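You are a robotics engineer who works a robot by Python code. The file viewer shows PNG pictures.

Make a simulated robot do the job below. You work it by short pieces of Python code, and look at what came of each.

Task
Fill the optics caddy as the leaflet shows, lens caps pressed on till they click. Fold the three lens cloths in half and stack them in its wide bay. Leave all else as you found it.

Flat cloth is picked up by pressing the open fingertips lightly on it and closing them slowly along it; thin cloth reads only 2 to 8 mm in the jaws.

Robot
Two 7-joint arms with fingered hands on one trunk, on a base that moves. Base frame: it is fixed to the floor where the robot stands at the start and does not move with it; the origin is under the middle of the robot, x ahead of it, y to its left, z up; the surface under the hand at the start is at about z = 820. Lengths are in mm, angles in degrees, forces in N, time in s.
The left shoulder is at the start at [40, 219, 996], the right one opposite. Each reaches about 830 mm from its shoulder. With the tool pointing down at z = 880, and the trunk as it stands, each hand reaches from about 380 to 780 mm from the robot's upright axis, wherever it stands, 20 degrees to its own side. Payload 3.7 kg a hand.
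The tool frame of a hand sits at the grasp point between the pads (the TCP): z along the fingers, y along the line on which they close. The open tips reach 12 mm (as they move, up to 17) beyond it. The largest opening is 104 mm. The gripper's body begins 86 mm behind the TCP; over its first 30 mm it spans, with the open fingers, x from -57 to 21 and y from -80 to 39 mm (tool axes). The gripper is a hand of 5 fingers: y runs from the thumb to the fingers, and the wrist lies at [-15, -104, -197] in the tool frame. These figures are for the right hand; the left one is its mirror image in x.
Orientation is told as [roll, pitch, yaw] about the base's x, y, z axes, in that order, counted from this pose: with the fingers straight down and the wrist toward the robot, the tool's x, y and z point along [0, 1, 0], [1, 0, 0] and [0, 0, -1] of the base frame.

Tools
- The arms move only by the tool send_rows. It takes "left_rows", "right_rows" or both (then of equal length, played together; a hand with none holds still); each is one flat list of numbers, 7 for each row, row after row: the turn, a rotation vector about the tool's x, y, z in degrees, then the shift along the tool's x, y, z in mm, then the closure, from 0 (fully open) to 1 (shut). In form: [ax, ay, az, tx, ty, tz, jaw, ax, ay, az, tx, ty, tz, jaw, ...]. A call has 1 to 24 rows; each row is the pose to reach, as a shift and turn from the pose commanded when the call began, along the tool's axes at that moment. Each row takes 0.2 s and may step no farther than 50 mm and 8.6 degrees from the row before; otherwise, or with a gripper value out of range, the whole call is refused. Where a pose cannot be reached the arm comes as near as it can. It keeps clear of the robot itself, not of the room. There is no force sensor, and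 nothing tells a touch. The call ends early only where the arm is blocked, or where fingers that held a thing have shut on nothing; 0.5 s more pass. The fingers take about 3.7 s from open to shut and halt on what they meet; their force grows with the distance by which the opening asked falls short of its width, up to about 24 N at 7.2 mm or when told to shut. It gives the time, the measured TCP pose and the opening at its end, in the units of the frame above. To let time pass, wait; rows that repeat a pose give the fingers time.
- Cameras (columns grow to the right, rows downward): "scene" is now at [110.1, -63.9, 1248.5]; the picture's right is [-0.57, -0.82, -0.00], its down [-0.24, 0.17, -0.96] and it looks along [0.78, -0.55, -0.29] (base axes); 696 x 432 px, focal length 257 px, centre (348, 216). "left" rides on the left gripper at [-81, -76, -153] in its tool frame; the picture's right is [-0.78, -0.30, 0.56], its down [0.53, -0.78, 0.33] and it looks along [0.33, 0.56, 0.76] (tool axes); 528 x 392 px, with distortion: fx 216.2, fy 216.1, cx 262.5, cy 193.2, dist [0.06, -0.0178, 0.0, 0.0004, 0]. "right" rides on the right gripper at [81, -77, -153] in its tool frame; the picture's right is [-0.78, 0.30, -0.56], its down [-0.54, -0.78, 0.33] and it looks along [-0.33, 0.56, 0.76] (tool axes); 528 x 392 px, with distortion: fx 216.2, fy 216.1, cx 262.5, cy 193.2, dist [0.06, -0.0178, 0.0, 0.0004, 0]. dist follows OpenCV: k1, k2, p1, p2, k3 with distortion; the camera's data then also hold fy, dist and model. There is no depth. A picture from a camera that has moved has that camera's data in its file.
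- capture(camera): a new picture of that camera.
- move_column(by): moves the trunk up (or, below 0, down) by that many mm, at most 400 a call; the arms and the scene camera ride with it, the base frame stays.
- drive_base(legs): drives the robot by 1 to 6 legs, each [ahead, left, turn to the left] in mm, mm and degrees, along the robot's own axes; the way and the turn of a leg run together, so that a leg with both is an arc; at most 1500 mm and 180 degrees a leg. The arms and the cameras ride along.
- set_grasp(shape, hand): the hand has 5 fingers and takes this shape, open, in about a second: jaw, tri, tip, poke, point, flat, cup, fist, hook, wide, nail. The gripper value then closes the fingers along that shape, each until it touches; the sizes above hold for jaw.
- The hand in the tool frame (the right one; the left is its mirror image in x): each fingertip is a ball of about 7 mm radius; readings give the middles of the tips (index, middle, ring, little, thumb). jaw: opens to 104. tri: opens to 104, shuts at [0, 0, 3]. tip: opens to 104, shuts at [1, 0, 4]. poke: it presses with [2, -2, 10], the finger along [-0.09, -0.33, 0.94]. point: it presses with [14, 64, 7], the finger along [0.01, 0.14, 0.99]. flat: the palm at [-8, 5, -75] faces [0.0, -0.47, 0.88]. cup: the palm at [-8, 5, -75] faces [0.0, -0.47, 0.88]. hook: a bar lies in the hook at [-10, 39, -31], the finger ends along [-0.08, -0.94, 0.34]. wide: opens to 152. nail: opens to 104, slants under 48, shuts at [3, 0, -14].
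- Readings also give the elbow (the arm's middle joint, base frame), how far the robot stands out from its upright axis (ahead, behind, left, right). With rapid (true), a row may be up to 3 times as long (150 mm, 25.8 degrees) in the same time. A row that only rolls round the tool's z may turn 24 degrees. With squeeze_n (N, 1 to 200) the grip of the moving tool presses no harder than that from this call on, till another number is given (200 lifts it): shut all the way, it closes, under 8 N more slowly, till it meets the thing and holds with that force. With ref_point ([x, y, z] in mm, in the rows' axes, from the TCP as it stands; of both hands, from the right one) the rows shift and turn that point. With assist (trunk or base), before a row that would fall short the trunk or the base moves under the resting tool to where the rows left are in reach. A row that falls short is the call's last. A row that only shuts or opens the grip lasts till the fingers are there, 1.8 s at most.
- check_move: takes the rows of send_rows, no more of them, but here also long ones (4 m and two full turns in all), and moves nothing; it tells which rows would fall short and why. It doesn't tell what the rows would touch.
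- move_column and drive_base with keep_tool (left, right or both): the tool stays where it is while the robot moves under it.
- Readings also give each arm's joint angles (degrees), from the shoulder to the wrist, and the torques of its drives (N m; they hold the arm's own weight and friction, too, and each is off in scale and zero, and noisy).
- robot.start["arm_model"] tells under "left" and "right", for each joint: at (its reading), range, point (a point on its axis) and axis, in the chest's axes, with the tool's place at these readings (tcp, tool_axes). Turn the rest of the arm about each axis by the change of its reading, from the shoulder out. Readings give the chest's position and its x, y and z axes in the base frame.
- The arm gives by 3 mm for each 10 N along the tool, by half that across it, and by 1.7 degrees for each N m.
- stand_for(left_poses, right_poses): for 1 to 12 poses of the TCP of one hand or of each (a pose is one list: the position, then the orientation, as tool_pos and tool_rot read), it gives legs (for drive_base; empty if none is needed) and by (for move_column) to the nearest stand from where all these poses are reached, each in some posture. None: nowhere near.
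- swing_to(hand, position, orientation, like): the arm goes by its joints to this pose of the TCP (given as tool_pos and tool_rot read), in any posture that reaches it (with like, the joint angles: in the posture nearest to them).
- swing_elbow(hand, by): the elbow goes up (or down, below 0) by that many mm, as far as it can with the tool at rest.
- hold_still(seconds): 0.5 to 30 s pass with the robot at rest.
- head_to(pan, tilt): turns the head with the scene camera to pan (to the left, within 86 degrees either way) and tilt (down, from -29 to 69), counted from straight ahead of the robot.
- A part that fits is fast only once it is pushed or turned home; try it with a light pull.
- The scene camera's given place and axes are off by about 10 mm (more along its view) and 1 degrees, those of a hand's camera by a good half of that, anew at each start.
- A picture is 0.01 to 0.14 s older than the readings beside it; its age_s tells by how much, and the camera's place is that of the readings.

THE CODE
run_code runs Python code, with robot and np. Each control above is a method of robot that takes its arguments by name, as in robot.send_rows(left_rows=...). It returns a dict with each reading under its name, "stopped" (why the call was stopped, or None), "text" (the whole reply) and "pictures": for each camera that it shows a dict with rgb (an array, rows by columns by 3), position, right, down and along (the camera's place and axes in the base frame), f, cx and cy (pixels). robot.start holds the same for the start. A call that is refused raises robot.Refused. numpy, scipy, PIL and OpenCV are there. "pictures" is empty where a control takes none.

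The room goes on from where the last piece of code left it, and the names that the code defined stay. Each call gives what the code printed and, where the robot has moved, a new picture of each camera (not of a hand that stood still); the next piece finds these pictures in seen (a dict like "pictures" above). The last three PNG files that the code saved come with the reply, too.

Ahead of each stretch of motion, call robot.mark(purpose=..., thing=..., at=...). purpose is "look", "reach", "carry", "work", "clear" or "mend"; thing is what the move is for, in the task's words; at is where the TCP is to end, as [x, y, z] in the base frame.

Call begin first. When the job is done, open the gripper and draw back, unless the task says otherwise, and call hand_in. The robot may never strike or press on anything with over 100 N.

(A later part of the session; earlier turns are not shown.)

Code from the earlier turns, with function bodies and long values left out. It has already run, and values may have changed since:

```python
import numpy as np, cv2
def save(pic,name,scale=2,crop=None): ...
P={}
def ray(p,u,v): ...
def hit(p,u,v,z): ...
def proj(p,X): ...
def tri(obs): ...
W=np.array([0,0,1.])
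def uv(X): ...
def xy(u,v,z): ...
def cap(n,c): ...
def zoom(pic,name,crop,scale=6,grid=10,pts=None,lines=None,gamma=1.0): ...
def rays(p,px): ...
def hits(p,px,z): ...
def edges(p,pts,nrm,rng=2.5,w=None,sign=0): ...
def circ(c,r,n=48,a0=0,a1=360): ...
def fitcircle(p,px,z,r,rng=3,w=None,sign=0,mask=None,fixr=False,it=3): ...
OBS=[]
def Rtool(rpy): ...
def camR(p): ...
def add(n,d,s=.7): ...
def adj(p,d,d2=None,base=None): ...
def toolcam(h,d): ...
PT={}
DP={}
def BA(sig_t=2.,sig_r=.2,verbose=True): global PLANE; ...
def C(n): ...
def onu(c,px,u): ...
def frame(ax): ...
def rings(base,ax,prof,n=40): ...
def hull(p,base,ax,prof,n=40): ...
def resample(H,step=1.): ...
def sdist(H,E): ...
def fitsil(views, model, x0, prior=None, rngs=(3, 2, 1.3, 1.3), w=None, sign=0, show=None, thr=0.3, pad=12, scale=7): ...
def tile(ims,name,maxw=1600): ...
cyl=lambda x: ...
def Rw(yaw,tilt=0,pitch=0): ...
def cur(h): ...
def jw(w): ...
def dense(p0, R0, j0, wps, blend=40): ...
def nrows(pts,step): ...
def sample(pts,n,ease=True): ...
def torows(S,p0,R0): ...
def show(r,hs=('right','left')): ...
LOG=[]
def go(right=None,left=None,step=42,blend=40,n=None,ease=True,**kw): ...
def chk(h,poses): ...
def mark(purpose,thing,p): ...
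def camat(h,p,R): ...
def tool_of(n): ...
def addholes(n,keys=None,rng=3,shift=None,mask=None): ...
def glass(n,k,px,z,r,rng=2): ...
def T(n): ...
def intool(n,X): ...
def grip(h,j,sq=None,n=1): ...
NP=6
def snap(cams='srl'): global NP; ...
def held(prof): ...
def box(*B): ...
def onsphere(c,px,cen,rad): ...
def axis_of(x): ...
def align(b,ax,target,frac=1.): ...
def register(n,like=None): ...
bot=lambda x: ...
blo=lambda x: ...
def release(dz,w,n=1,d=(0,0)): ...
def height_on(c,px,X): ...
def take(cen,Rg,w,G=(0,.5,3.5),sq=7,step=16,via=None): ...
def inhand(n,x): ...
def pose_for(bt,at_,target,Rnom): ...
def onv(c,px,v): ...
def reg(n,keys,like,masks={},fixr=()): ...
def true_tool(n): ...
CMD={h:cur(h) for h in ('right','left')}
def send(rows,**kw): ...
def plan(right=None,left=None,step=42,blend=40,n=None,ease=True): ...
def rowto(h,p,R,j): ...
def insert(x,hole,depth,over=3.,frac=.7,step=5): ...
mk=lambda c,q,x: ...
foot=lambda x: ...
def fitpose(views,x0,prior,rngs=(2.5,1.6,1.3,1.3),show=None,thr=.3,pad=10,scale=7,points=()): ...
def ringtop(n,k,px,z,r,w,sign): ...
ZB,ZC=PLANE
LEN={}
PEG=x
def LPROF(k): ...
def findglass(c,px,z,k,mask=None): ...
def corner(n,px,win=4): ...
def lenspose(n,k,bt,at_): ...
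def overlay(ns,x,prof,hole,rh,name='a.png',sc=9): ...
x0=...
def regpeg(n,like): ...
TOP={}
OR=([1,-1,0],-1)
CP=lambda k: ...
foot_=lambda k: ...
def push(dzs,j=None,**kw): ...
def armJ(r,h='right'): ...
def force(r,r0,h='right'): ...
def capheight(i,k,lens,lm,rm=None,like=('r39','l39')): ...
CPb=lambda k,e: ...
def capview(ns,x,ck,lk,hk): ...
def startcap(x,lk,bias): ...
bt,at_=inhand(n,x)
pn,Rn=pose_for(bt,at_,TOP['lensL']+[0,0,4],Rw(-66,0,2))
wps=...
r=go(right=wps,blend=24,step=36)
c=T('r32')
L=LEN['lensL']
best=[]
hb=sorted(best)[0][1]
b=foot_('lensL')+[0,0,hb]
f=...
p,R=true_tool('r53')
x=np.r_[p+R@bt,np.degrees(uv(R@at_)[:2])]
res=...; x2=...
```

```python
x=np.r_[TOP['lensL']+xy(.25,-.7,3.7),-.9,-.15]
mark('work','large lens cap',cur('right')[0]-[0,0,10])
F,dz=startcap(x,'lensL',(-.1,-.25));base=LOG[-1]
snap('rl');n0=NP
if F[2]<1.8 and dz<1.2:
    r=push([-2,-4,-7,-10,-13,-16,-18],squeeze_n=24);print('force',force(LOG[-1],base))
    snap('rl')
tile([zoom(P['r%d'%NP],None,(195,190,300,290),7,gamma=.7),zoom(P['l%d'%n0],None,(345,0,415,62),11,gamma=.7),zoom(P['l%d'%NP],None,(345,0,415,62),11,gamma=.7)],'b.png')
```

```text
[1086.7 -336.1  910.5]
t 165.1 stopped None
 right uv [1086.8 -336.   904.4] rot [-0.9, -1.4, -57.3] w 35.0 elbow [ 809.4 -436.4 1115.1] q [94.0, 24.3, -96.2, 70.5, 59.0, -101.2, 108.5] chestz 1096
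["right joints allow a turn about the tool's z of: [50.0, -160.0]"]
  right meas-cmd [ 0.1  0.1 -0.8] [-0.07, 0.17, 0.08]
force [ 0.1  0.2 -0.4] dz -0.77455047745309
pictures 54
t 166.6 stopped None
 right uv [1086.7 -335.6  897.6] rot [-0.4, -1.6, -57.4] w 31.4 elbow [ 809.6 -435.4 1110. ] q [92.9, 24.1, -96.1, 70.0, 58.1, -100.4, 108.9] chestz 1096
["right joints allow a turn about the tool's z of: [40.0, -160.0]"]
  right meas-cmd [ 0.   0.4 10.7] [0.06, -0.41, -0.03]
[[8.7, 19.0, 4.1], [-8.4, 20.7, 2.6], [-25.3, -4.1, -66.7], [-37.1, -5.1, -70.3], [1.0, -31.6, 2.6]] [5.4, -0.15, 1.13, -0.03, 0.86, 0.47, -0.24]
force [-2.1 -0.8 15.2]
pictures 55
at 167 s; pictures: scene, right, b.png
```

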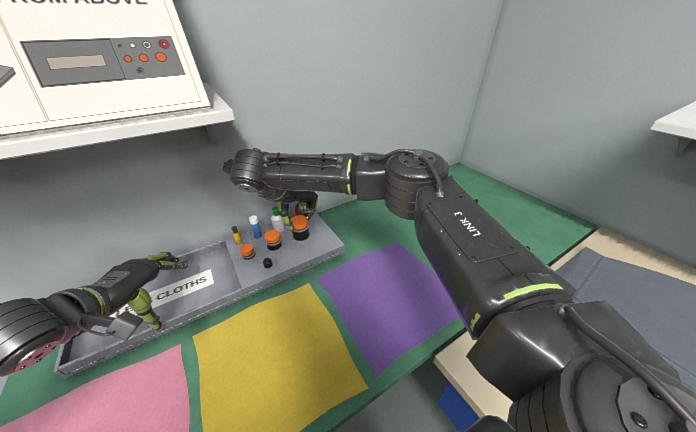

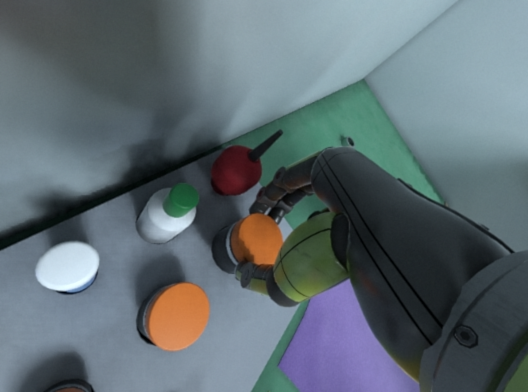

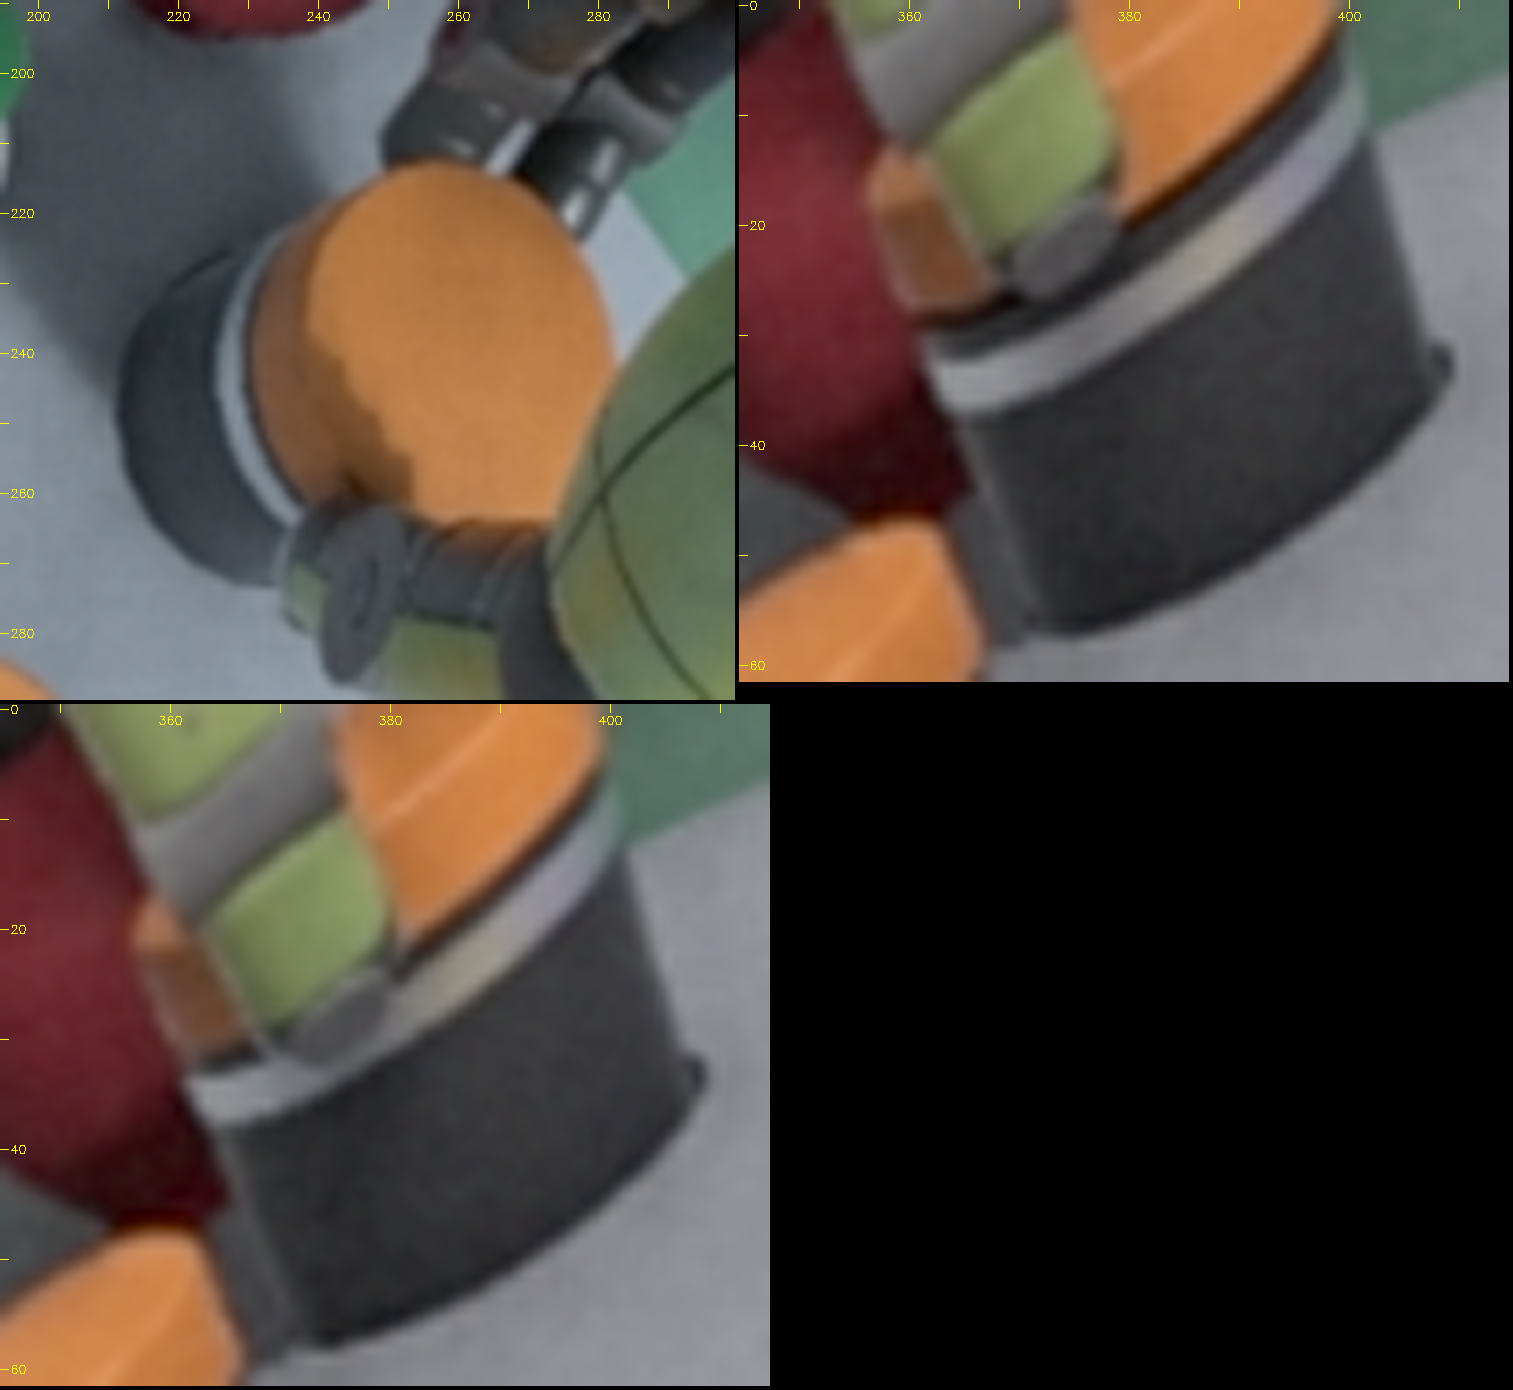

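```python
r=push([5,10,14.5,17.3,20],squeeze_n=7);print('force',force(LOG[-1],base))
snap('rl')
tile([zoom(P['r%d'%NP],None,(195,190,300,290),7,gamma=.7),zoom(P['l%d'%NP],None,(345,0,415,62),11,gamma=.7)],'b.png')
```

```text
t 168.1 stopped None
 right uv [1086.8 -335.9  904.8] rot [-0.9, -1.5, -57.3] w 35.3 elbow [ 809.3 -436.2 1117.1] q [93.8, 24.2, -96.5, 70.4, 59.0, -101.0, 108.7] chestz 1099
["right joints allow a turn about the tool's z of: [50.0, -160.0]"]
  right meas-cmd [ 0.1  0.1 -2.1] [-0.13, 0.07, 0.06]
[[9.5, 20.1, 4.3], [-8.9, 21.5, 4.3], [-25.3, -4.1, -66.7], [-37.1, -5.1, -70.3], [0.0, -32.8, 3.3]] [15.03, 0.98, 5.03, 0.05, -0.61, -0.51, -0.1]
force [ 0.9 -0.5 -2.6]
pictures 56
at 168 s; pictures: scene, right, b.png
```

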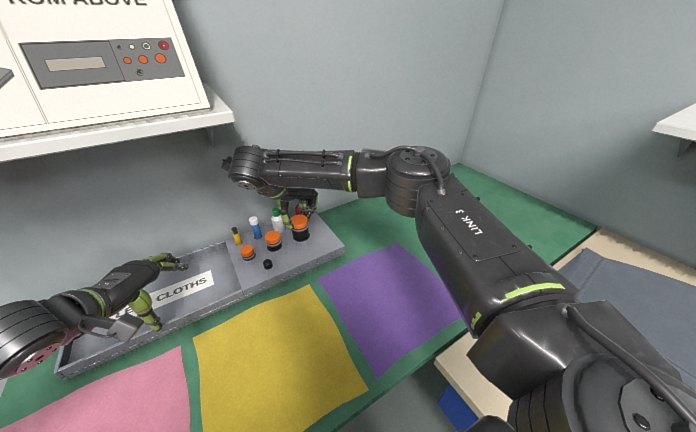

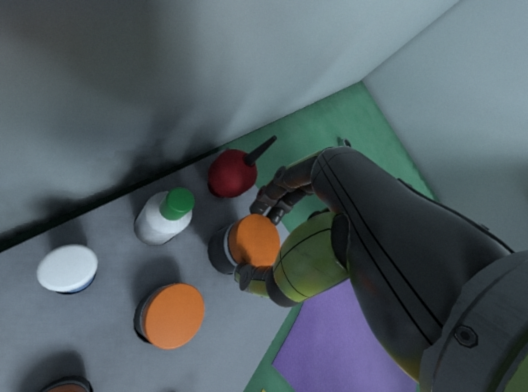

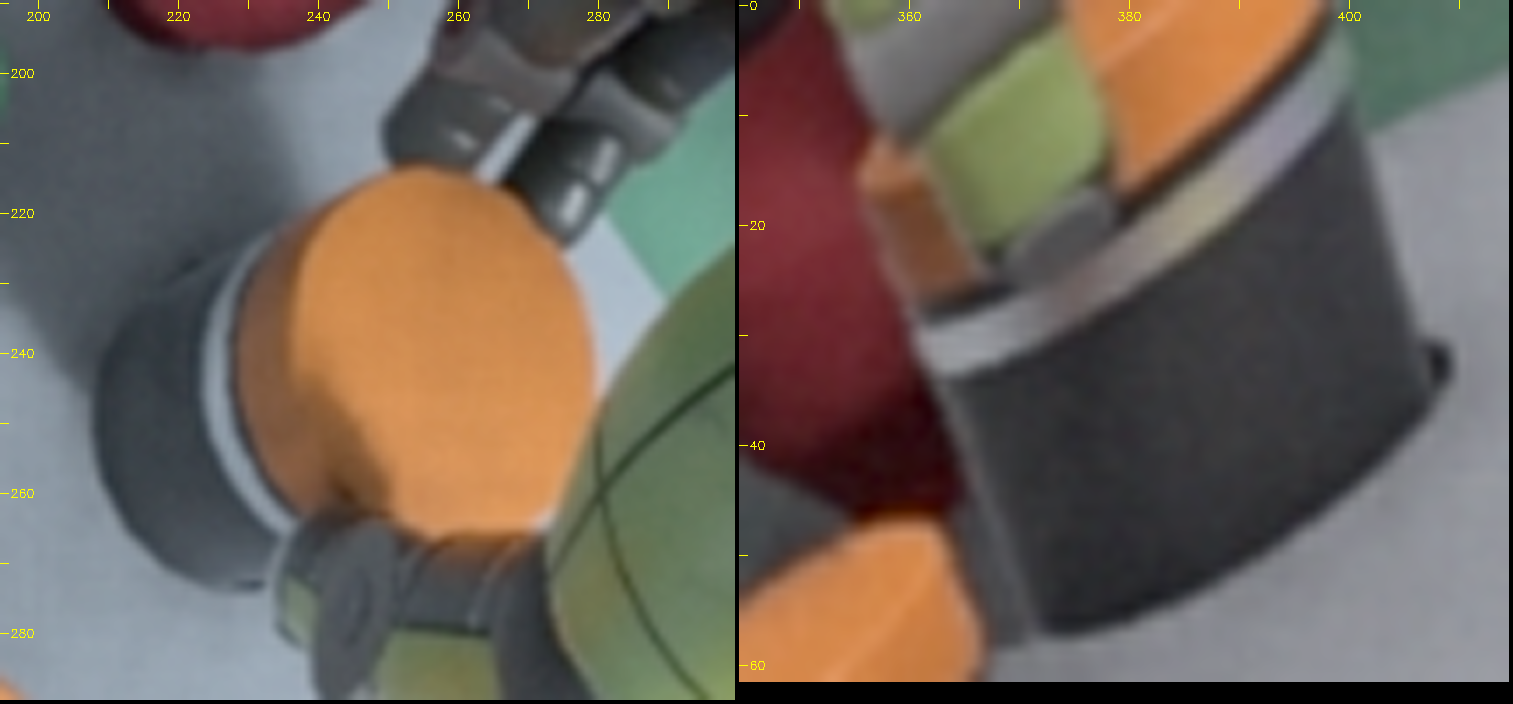

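```python
r=release(5,56)
p,R=CMD['right'];t=PT['ring'];Rg=Rw(-40,0,2)
pre=np.array([t[0],t[1],868]);mark('reach','ring',np.array([t[0],t[1],ZB+12]))
wps=[(p+[0,0,27],None,None),(xy(1058,-385,930),None,None),(xy(1045,-540,920),Rg,jw(50)),(pre+xy(-8,25,20),None,None),(pre,None,None)]
chk('right',[(wps[2][0],Rg),(pre,Rg),(pre-[0,0,38],Rg)])
```

```text
t 169.7 stopped None
 right uv [1086.4 -336.   901.7] rot [-0.9, -1.4, -57.4] w 56.8 elbow [ 809.3 -436.6 1115. ] q [93.5, 24.4, -96.4, 70.6, 58.8, -100.8, 109.0] chestz 1099
["right joints allow a turn about the tool's z of: [50.0, -160.0]"]
  right meas-cmd [-0.3  0.1 -0.2] [-0.05, 0.12, -0.04]
every row is in reach
right fingertips at the last pose, as now bent (base frame): [[1198.0, -574.0, 827.0], [1189.0, -590.0, 827.0], [1142.0, -580.0, 886.0], [1135.0, -590.0, 892.0], [1133.0, -545.0, 825.0]]
at 170 s; pictures: scene, right
```

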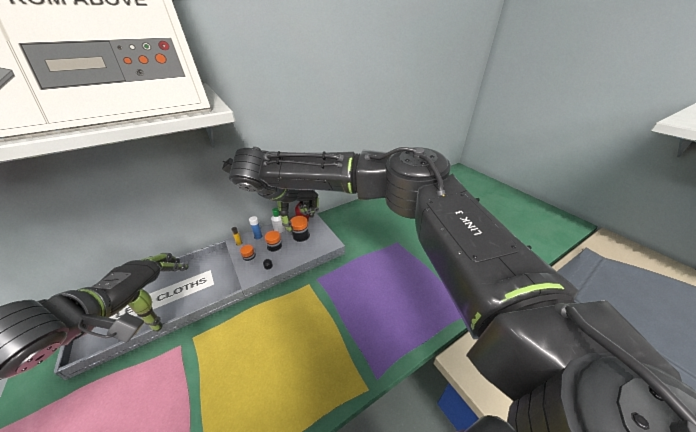

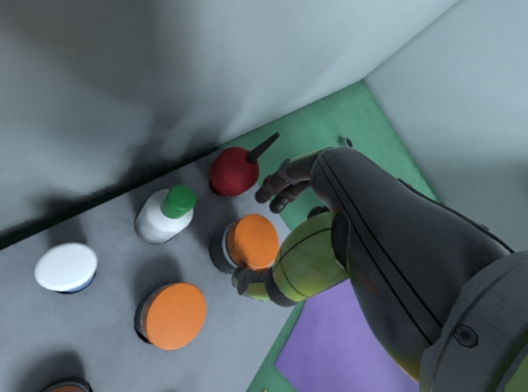

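```python
r=go(right=wps,blend=16,step=36)
snap();zoom(P['r57'],'a.png',(150,150,330,310),5);zoom(P['l57'],'b.png',(280,0,430,150),7)
```

```text
t 173.2 stopped None
 right uv [1066.8 -730.1  867. ] rot [0.1, -2.2, -31.7] w 50.5 elbow [ 688.9 -587.3 1090. ] q [88.5, 59.7, -95.8, 48.0, 71.7, -50.6, 37.2] chestz 1096
["right joints allow a turn about the tool's z of: [50.0, -30.0]"]
  right meas-cmd [-0.5 -0.7 -1. ] [-0.02, -0.22, -0.2]
pictures 57
at 173 s; pictures: scene, right, a.png, b.png
```

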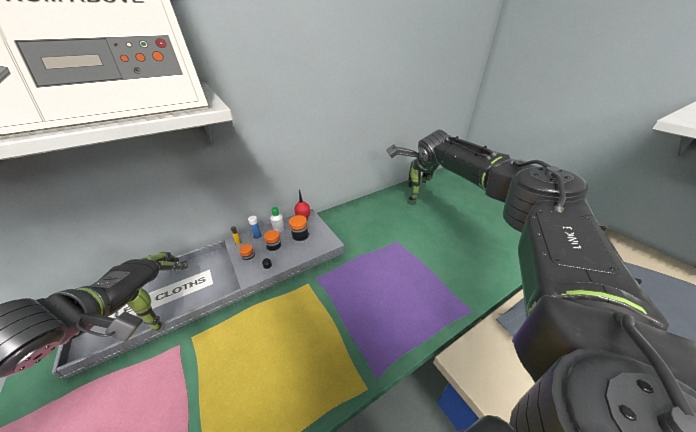

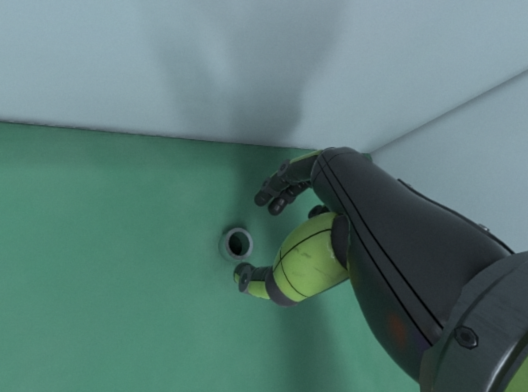

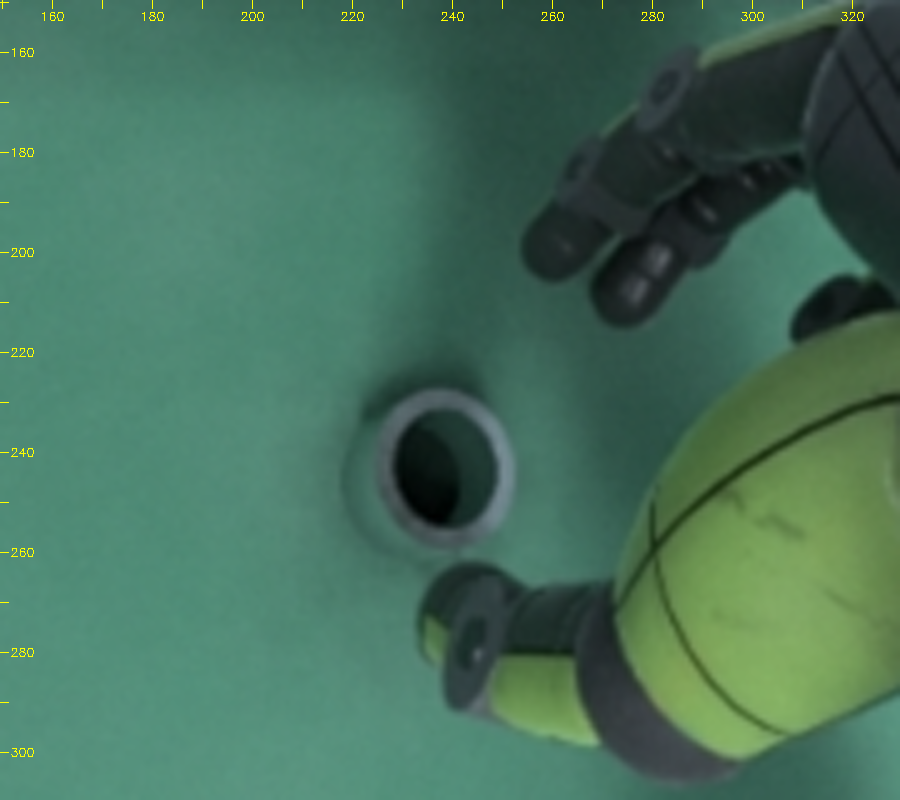

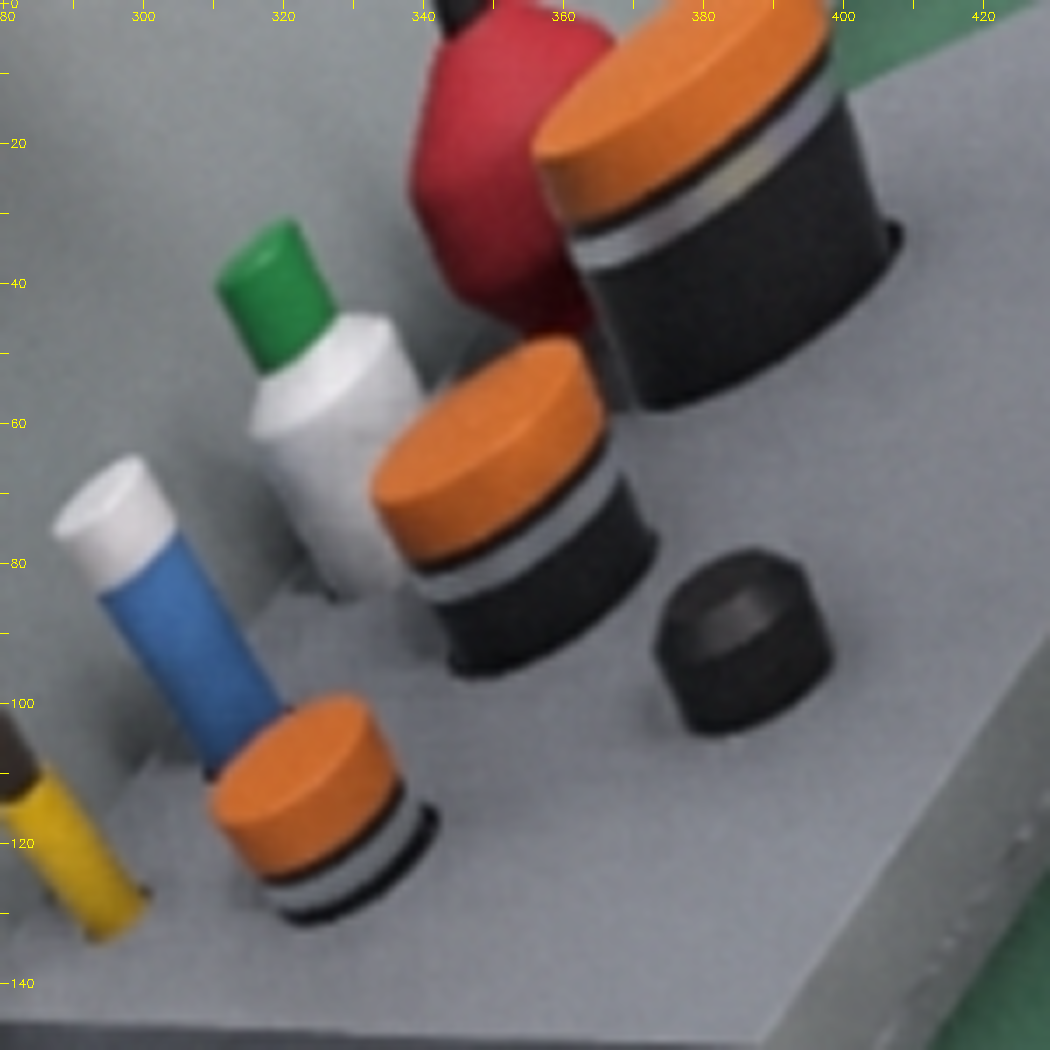

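```python
f=fitcircle(T('r57'),(238.7,243),833,11.15,rng=2,w=[1,0,1],sign=1);print(uv(f['c']),f['r'],f['res']);rc=f['c']
assert np.linalg.norm(rc-PT['ring'])<3
r=take([rc[0],rc[1],819+9.6],Rg,42,G=(0,-1,3.5),sq=7,step=13)
snap('r');n='r%d'%NP
f=fitcircle(T(n),proj(T(n),rc),833,11.15,rng=3,w=[1,0,1],sign=1);print(uv(f['c']),f['r'],f['res'])
bt,at_=inhand(n,np.r_[f['c'][:2],819,0,0]);print(bt,at_*57.3)
zoom(P[n],'a.png',(215,195,300,280),9,gamma=.7,pts=f['e'])
PEGC=np.array([PEG[0],PEG[1],ZC])
pn,Rn=pose_for(bt,at_,PEGC+[0,0,19+3],Rw(-70,0,2));print(uv(pn))
chk('right',[(xy(1000,-400,915),Rn),(pn,Rn),(pn-[0,0,21],Rn)])
```

```text
[1066.1 -728.8  833. ] 11.19037028590582 0.050437727567600454
t 176.7 stopped None
 right uv [1066.3 -729.7  832. ] rot [0.1, -2.1, -31.7] w 22.8 elbow [ 692.3 -583.6 1076. ] q [83.9, 58.8, -95.3, 46.4, 71.7, -46.7, 38.3] chestz 1096
["right joints allow a turn about the tool's z of: [40.0, -30.0]"]
  right meas-cmd [-0.5 -0.3 -0.1] [0.03, -0.14, -0.2]
aim [1066.8 -729.4  832.1] [[9.7, 19.2, 4.5], [-8.1, 18.4, 3.4], [-24.9, -5.9, -65.5], [-37.1, -6.2, -68.8], [-0.2, -20.2, 2.9]]
pictures 58
[1068.3 -730.3  833. ] 11.233109641062882 0.08686939778210157
[ 0.5  0.9 13.2] [  0.1   2.  -57.3]
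[1026.2 -221.1  885.5]
every row is in reach
right fingertips at the last pose, as now bent (base frame): [[1063.0, -79.0, 861.0], [1048.0, -87.0, 861.0], [1020.0, -72.0, 928.0], [1009.0, -76.0, 933.0], [1037.0, -49.0, 861.0]]
at 177 s; pictures: scene, right, a.png
```

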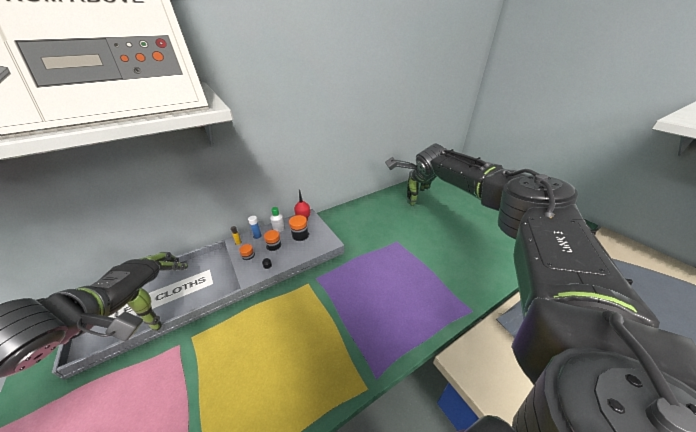

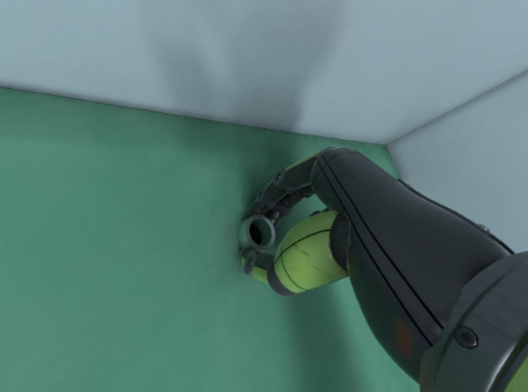

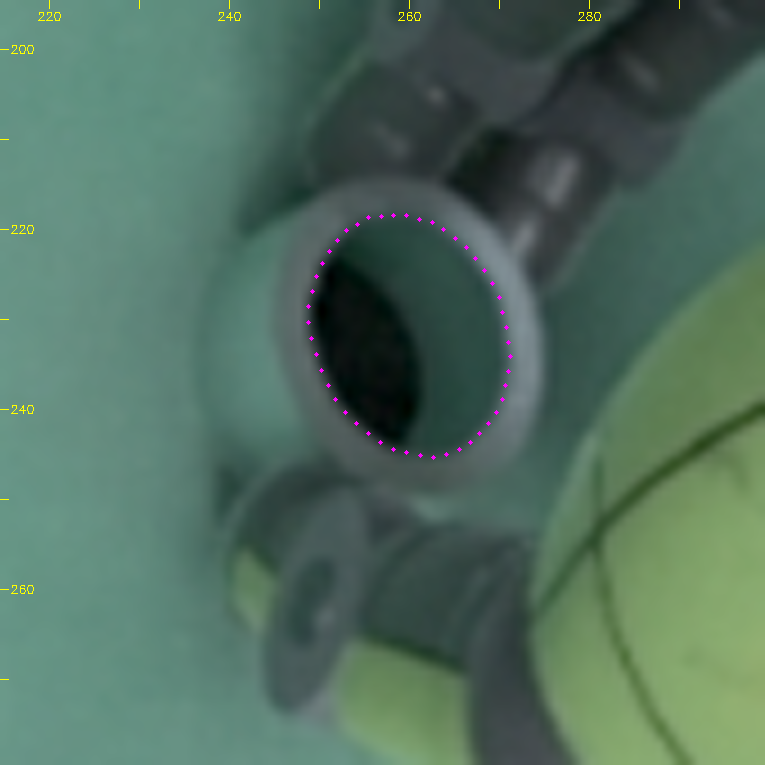

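```python
p,R=CMD['right']
wps=[(p+xy(-6,0,35),None,None),(xy(1010,-520,905),None,None),(xy(995,-330,912),Rn,None),(pn+xy(-10,-18,14),Rn,None),(pn,Rn,None)]
mark('carry','ring',pn-[0,0,21])
r=go(right=wps,blend=24,step=38);print(r['right_fingertips'])
snap();tile([zoom(P['r59'],None,(205,190,300,280),9,gamma=.7),zoom(P['l59'],None,(335,25,415,115),9,gamma=.7),zoom(P['s59'],None,(235,225,300,280),10,gamma=.7)],'b.png')
```

```text
t 181.3 stopped None
 right uv [1025.9 -220.6  885.7] rot [0.0, -2.3, -61.3] w 21.4 elbow [ 823.3 -364.9 1152.9] q [101.6, 10.7, -110.9, 77.9, 77.0, -101.8, 133.4] chestz 1096
["right joints allow a turn about the tool's z of: [60.0, -220.0]"]
  right meas-cmd [-0.3  0.5  0.2] [-0.25, -0.06, 0.2]
[[8.0, 18.2, 4.5], [-9.4, 16.2, 4.8], [-24.6, -4.4, -65.4], [-36.3, -5.2, -70.6], [-0.2, -20.2, 2.9]]
pictures 59
at 181 s; pictures: scene, right, b.png
```

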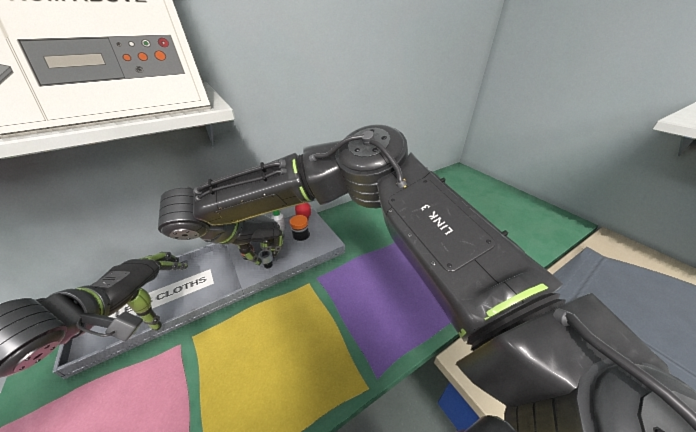

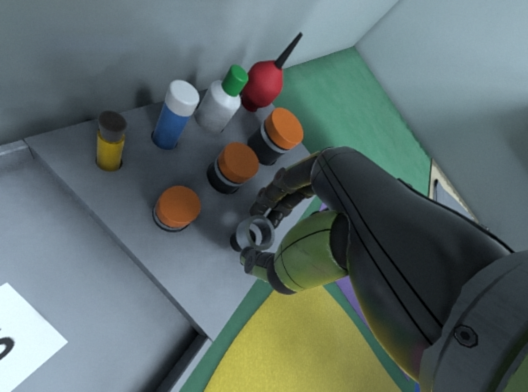

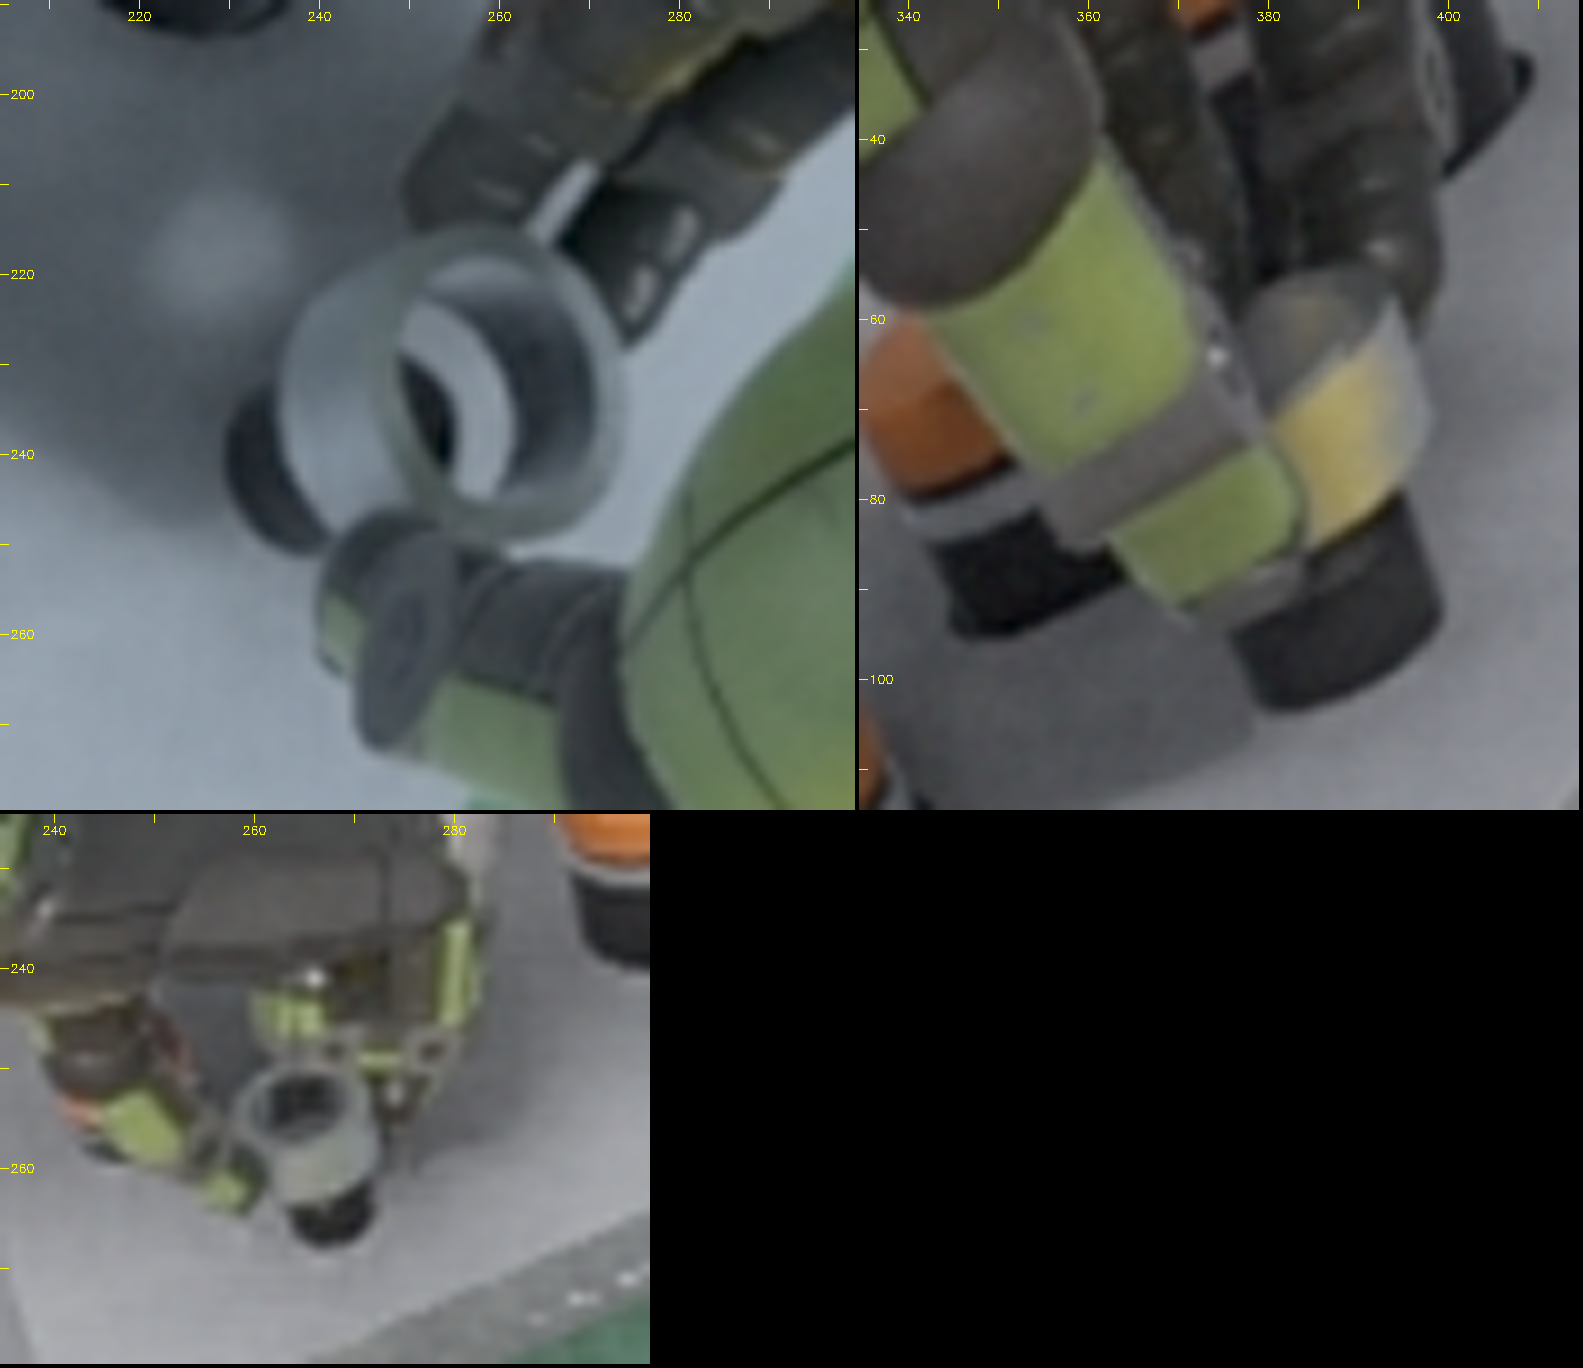

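```python
def regarc(n,like,mask):
    DP[n]=DP[like].copy();c=C(n);f=fitcircle(c,proj(c,PEGC),ZC,PEG[2],rng=2.5,w=[1,1,1],sign=1,mask=mask,fixr=True);PT['pegfoot']=PEGC
    print(n,f['px']-proj(c,PEGC),f['n'],f['res']);OBS[:]=[o for o in OBS if not(o[0]==n and o[1]=='pegfoot')];OBS.append((n,'pegfoot',f['px'],.25));register(n,like)
DP['r59']=DP['r26'];c=C('r59')
for k in ('lab1','lab2'):
    q=corner('r59',proj(c,PT[k]));print(k,q-proj(c,PT[k]));OBS.append(('r59',k,q,.7))
regarc('r59','r26',lambda q:(q[:,0]<237)&(q[:,1]>235))
regarc('l59','l39',lambda q:(q[:,1]-92)>(399-q[:,0])*.5)
regarc('s59','s7',lambda q:q[:,1]>264.5)
p,R=true_tool('r59');x=np.r_[p+R@bt,np.degrees(uv(R@at_)[:2])];print('by in-hand',uv(x[:3]-PEGC),x[3:])
RP=lambda x:[(15.05,0),(15.05,x[5])]
x2,res=fitpose([(C('r59'),box((230,233,242,249),(262,215,277,229)),RP,[1,1,1],-1),(C('l59'),box((385,78,396,88),(380,53,394,60)),RP,[1,1,1],-1),(C('s59'),box((264,260,273,266)),RP,[1,1,1],-1)],[*x,15],[2,2,3,1,1,2],show='a.png',scale=10);print('fit',uv(x2[:3]-PEGC),x2[3:],res)
ims=[]
for n in ('r59','l59'):
    h=hull(C(n),x2[:3],axis_of(x2),RP(x2));ims.append(zoom(C(n),None,(*(h.min(0)-12),*(h.max(0)+16)),11,gamma=.6,lines=[proj(C(n),circ(x2[:3],11.15)),proj(C(n),circ(x2[:3]+[0,0,x2[5]],11.15)),hull(C(n),PEGC,W,[(PEG[2],0),(PEG[2],PEG[3]),(PEG[4],PEG[5])])]))
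tile(ims,'b.png')
```

```text
lab1 [-1.5  0.9]
lab2 [-1.  1.]
r59 [-0.1  0.4] 15 0.037746151756765656
reg r59 [-0.02, -0.0, 0.01, 0.02, -0.61, 0.69] rms 0.09
l59 [-0.1 -0. ] 23 0.0776035421272816
reg l59 [0.05, 0.03, 0.0, -0.42, 1.0, -0.52] rms 0.0
s59 [ 0.  -0.2] 25 0.2996421100618889
reg s59 [0.0, 0.02, -0.01, 0.02, -0.07, -0.16] rms 0.02
by in-hand [ 0.3 -0.8 22.6] [0.  0.2]
fit [ 0.5 -0.2 21.8] [-0.1  0.2 15.5] [0.01, -0.05, 0.3]
at 181 s; pictures: a.png, b.png
```

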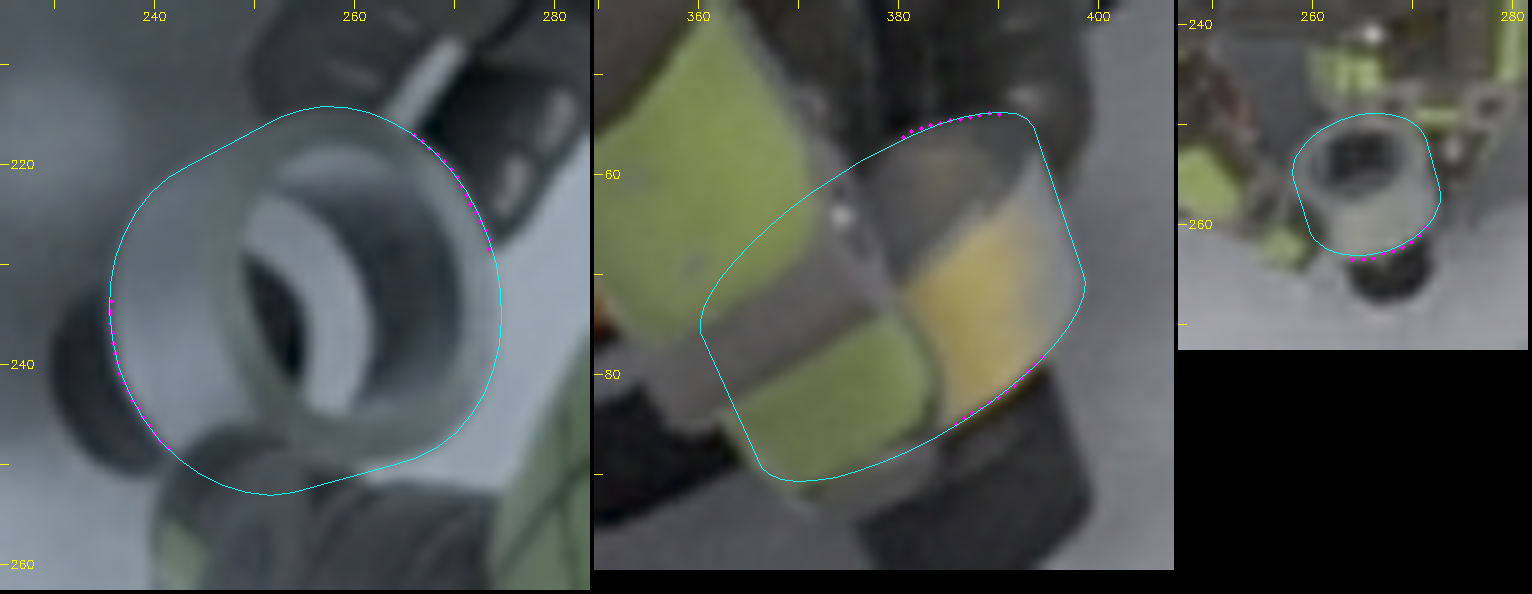

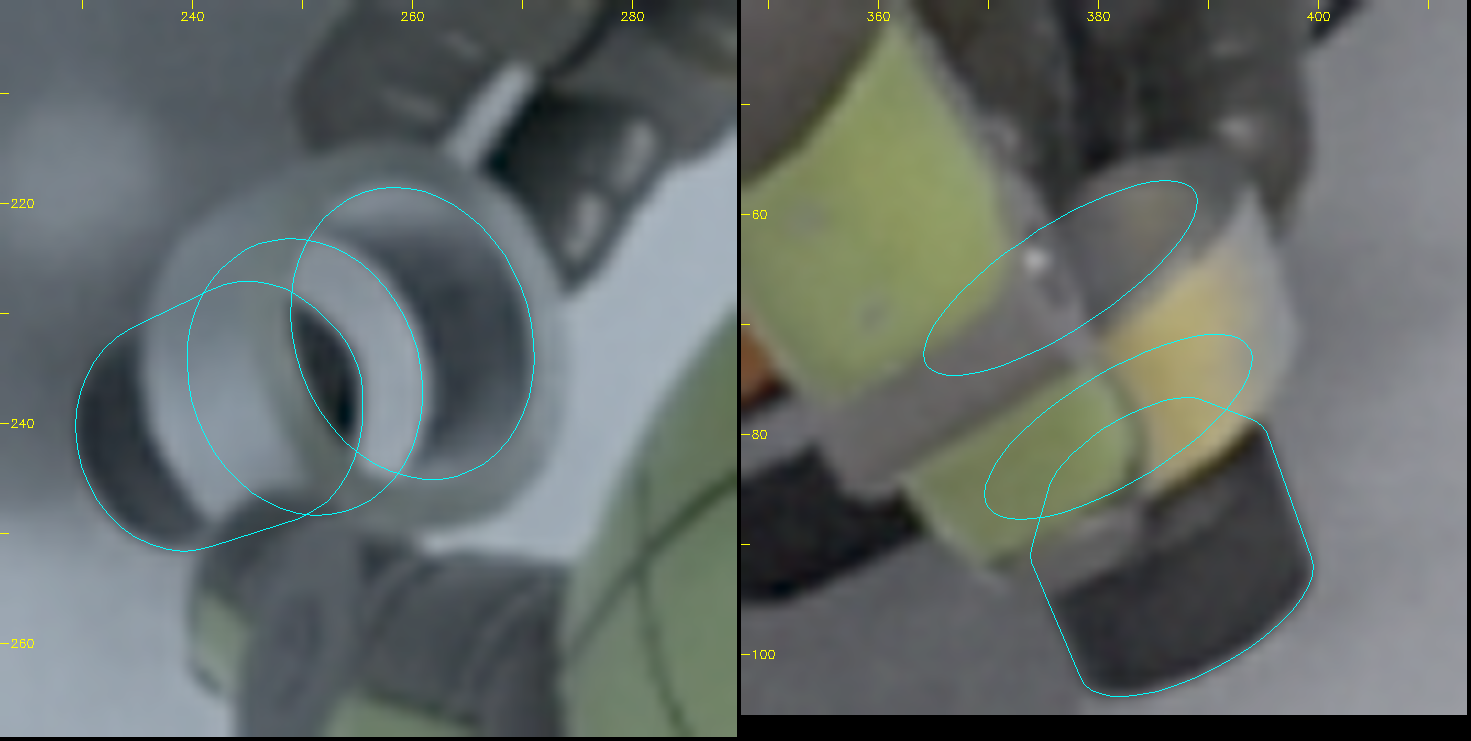

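```python
b=LOG[-1];x=np.r_[PEGC+xy(.3,-.3,21.8),0,0]
pn,Rn=align(x[:3],W,PEGC+xy(.3,0,21.8))
r=send({'right':np.array([rowto('right',pn-[0,0,z],Rn,1) for z in (2.5,7,12,17,20.5,22.5)])});print('force',force(LOG[-1],b))
snap('rl');tile([zoom(P['r60'],None,(205,190,300,280),9,gamma=.7),zoom(P['l60'],None,(335,35,415,125),9,gamma=.7)],'b.png')
```

```text
t 182.8 stopped None
 right uv [1025.4 -220.4  863.5] rot [0.0, -2.3, -61.3] w 21.4 elbow [ 825.4 -363.  1140. ] q [99.2, 10.4, -111.6, 77.6, 75.4, -100.5, 134.7] chestz 1096
["right joints allow a turn about the tool's z of: [60.0, -220.0]"]
  right meas-cmd [-0.5 -0.1  0.3] [0.0, 0.0, 0.0]
force [-0.7  0.2  1.3]
pictures 60
at 183 s; pictures: scene, right, b.png
```

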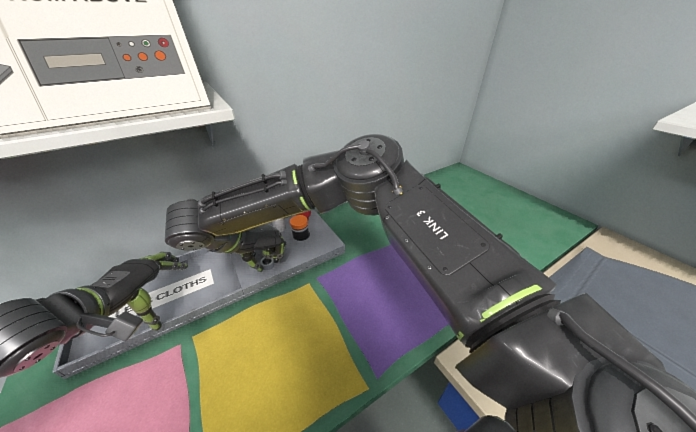

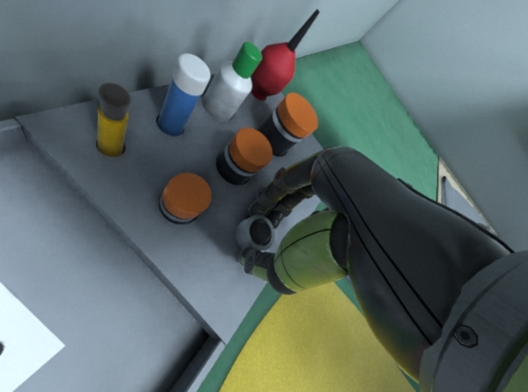

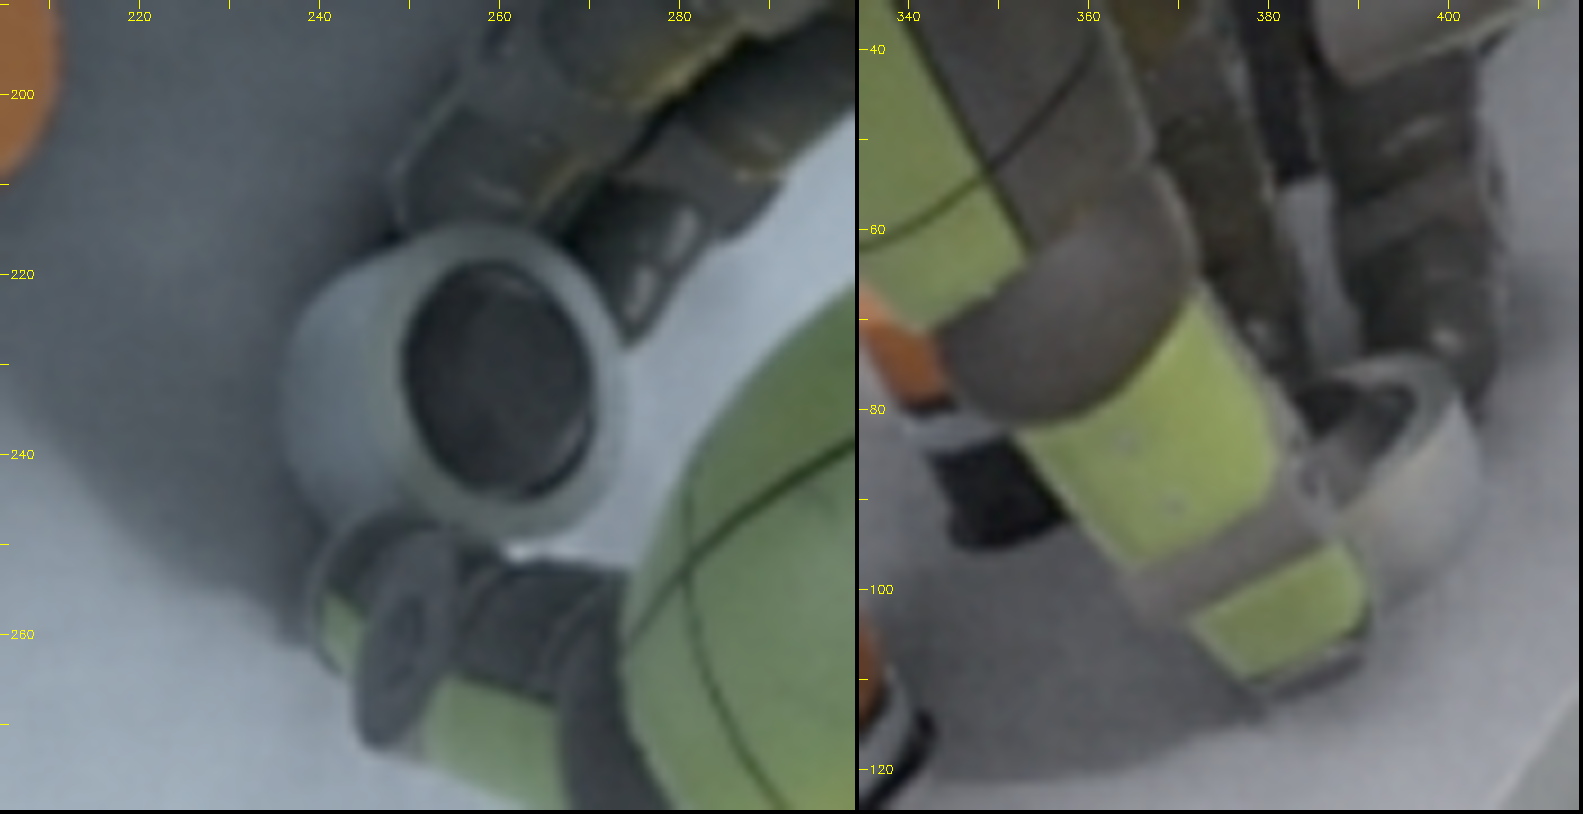

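```python
snap('srl')
save(P['s%d'%NP],'s.png',2)
save(P['l%d'%NP],'l.png',2)
save(P['r%d'%NP],'r.png',2)
print(sorted(P.keys(),key=lambda k:(int(''.join(c for c in k if c.isdigit()) or 0),k)))
```

```text
pictures 61
['l0', 'r0', 's0', 's1', 's2', 'l3', 'r3', 's3', 'l4', 'r4', 's4', 'r5', 's5', 'r6', 's6', 'l7', 'r7', 's7', 'l8', 'r8', 's8', 'l9', 'r9', 's9', 'l10', 'r10', 'l11', 'r11', 's11', 'r12', 's12', 'l13', 'r13', 's13', 'l14', 'r14', 'l15', 'r15', 's15', 'r16', 's16', 'l17', 'r17', 's17', 'l18', 'r18', 'l19', 'r19', 's19', 'r20', 's20', 'l21', 'r21', 's21', 'l22', 'r22', 's22', 'l23', 'r23', 'l24', 'r24', 's24', 'r25', 's25', 'l26', 'r26', 's26', 'l27', 'r27', 'l28', 'r28', 's28', 'r29', 'l30', 'r30', 's30', 'l31', 'r31', 'l32', 'r32', 's32', 'r33', 'l34', 'r34', 's34', 'l35', 'r35', 'l36', 'r36', 'l37', 'r37', 's37', 'r38', 'l39', 'r39', 's39', 'l40', 'r40', 'l41', 'r41', 'l42', 'r42', 'l43', 'r43', 'l44', 'r44', 'l45', 'r45', 's45', 'r46', 'l47', 'r47', 's47', 'l48', 'r48', 'l49', 'r49', 'l50', 'r50', 'l51', 'r51', 's51', 'r52', 'l53', 'r53', 's53', 'l54', 'r54', 'l55', 'r55', 'l56', 'r56', 'l57', 'r57', 's57', 'r58', 'l59', 'r59', 's59', 'l60', 'r60', 'l61', 'r61', 's61']
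at 183 s; pictures: s.png, l.png, r.png
```

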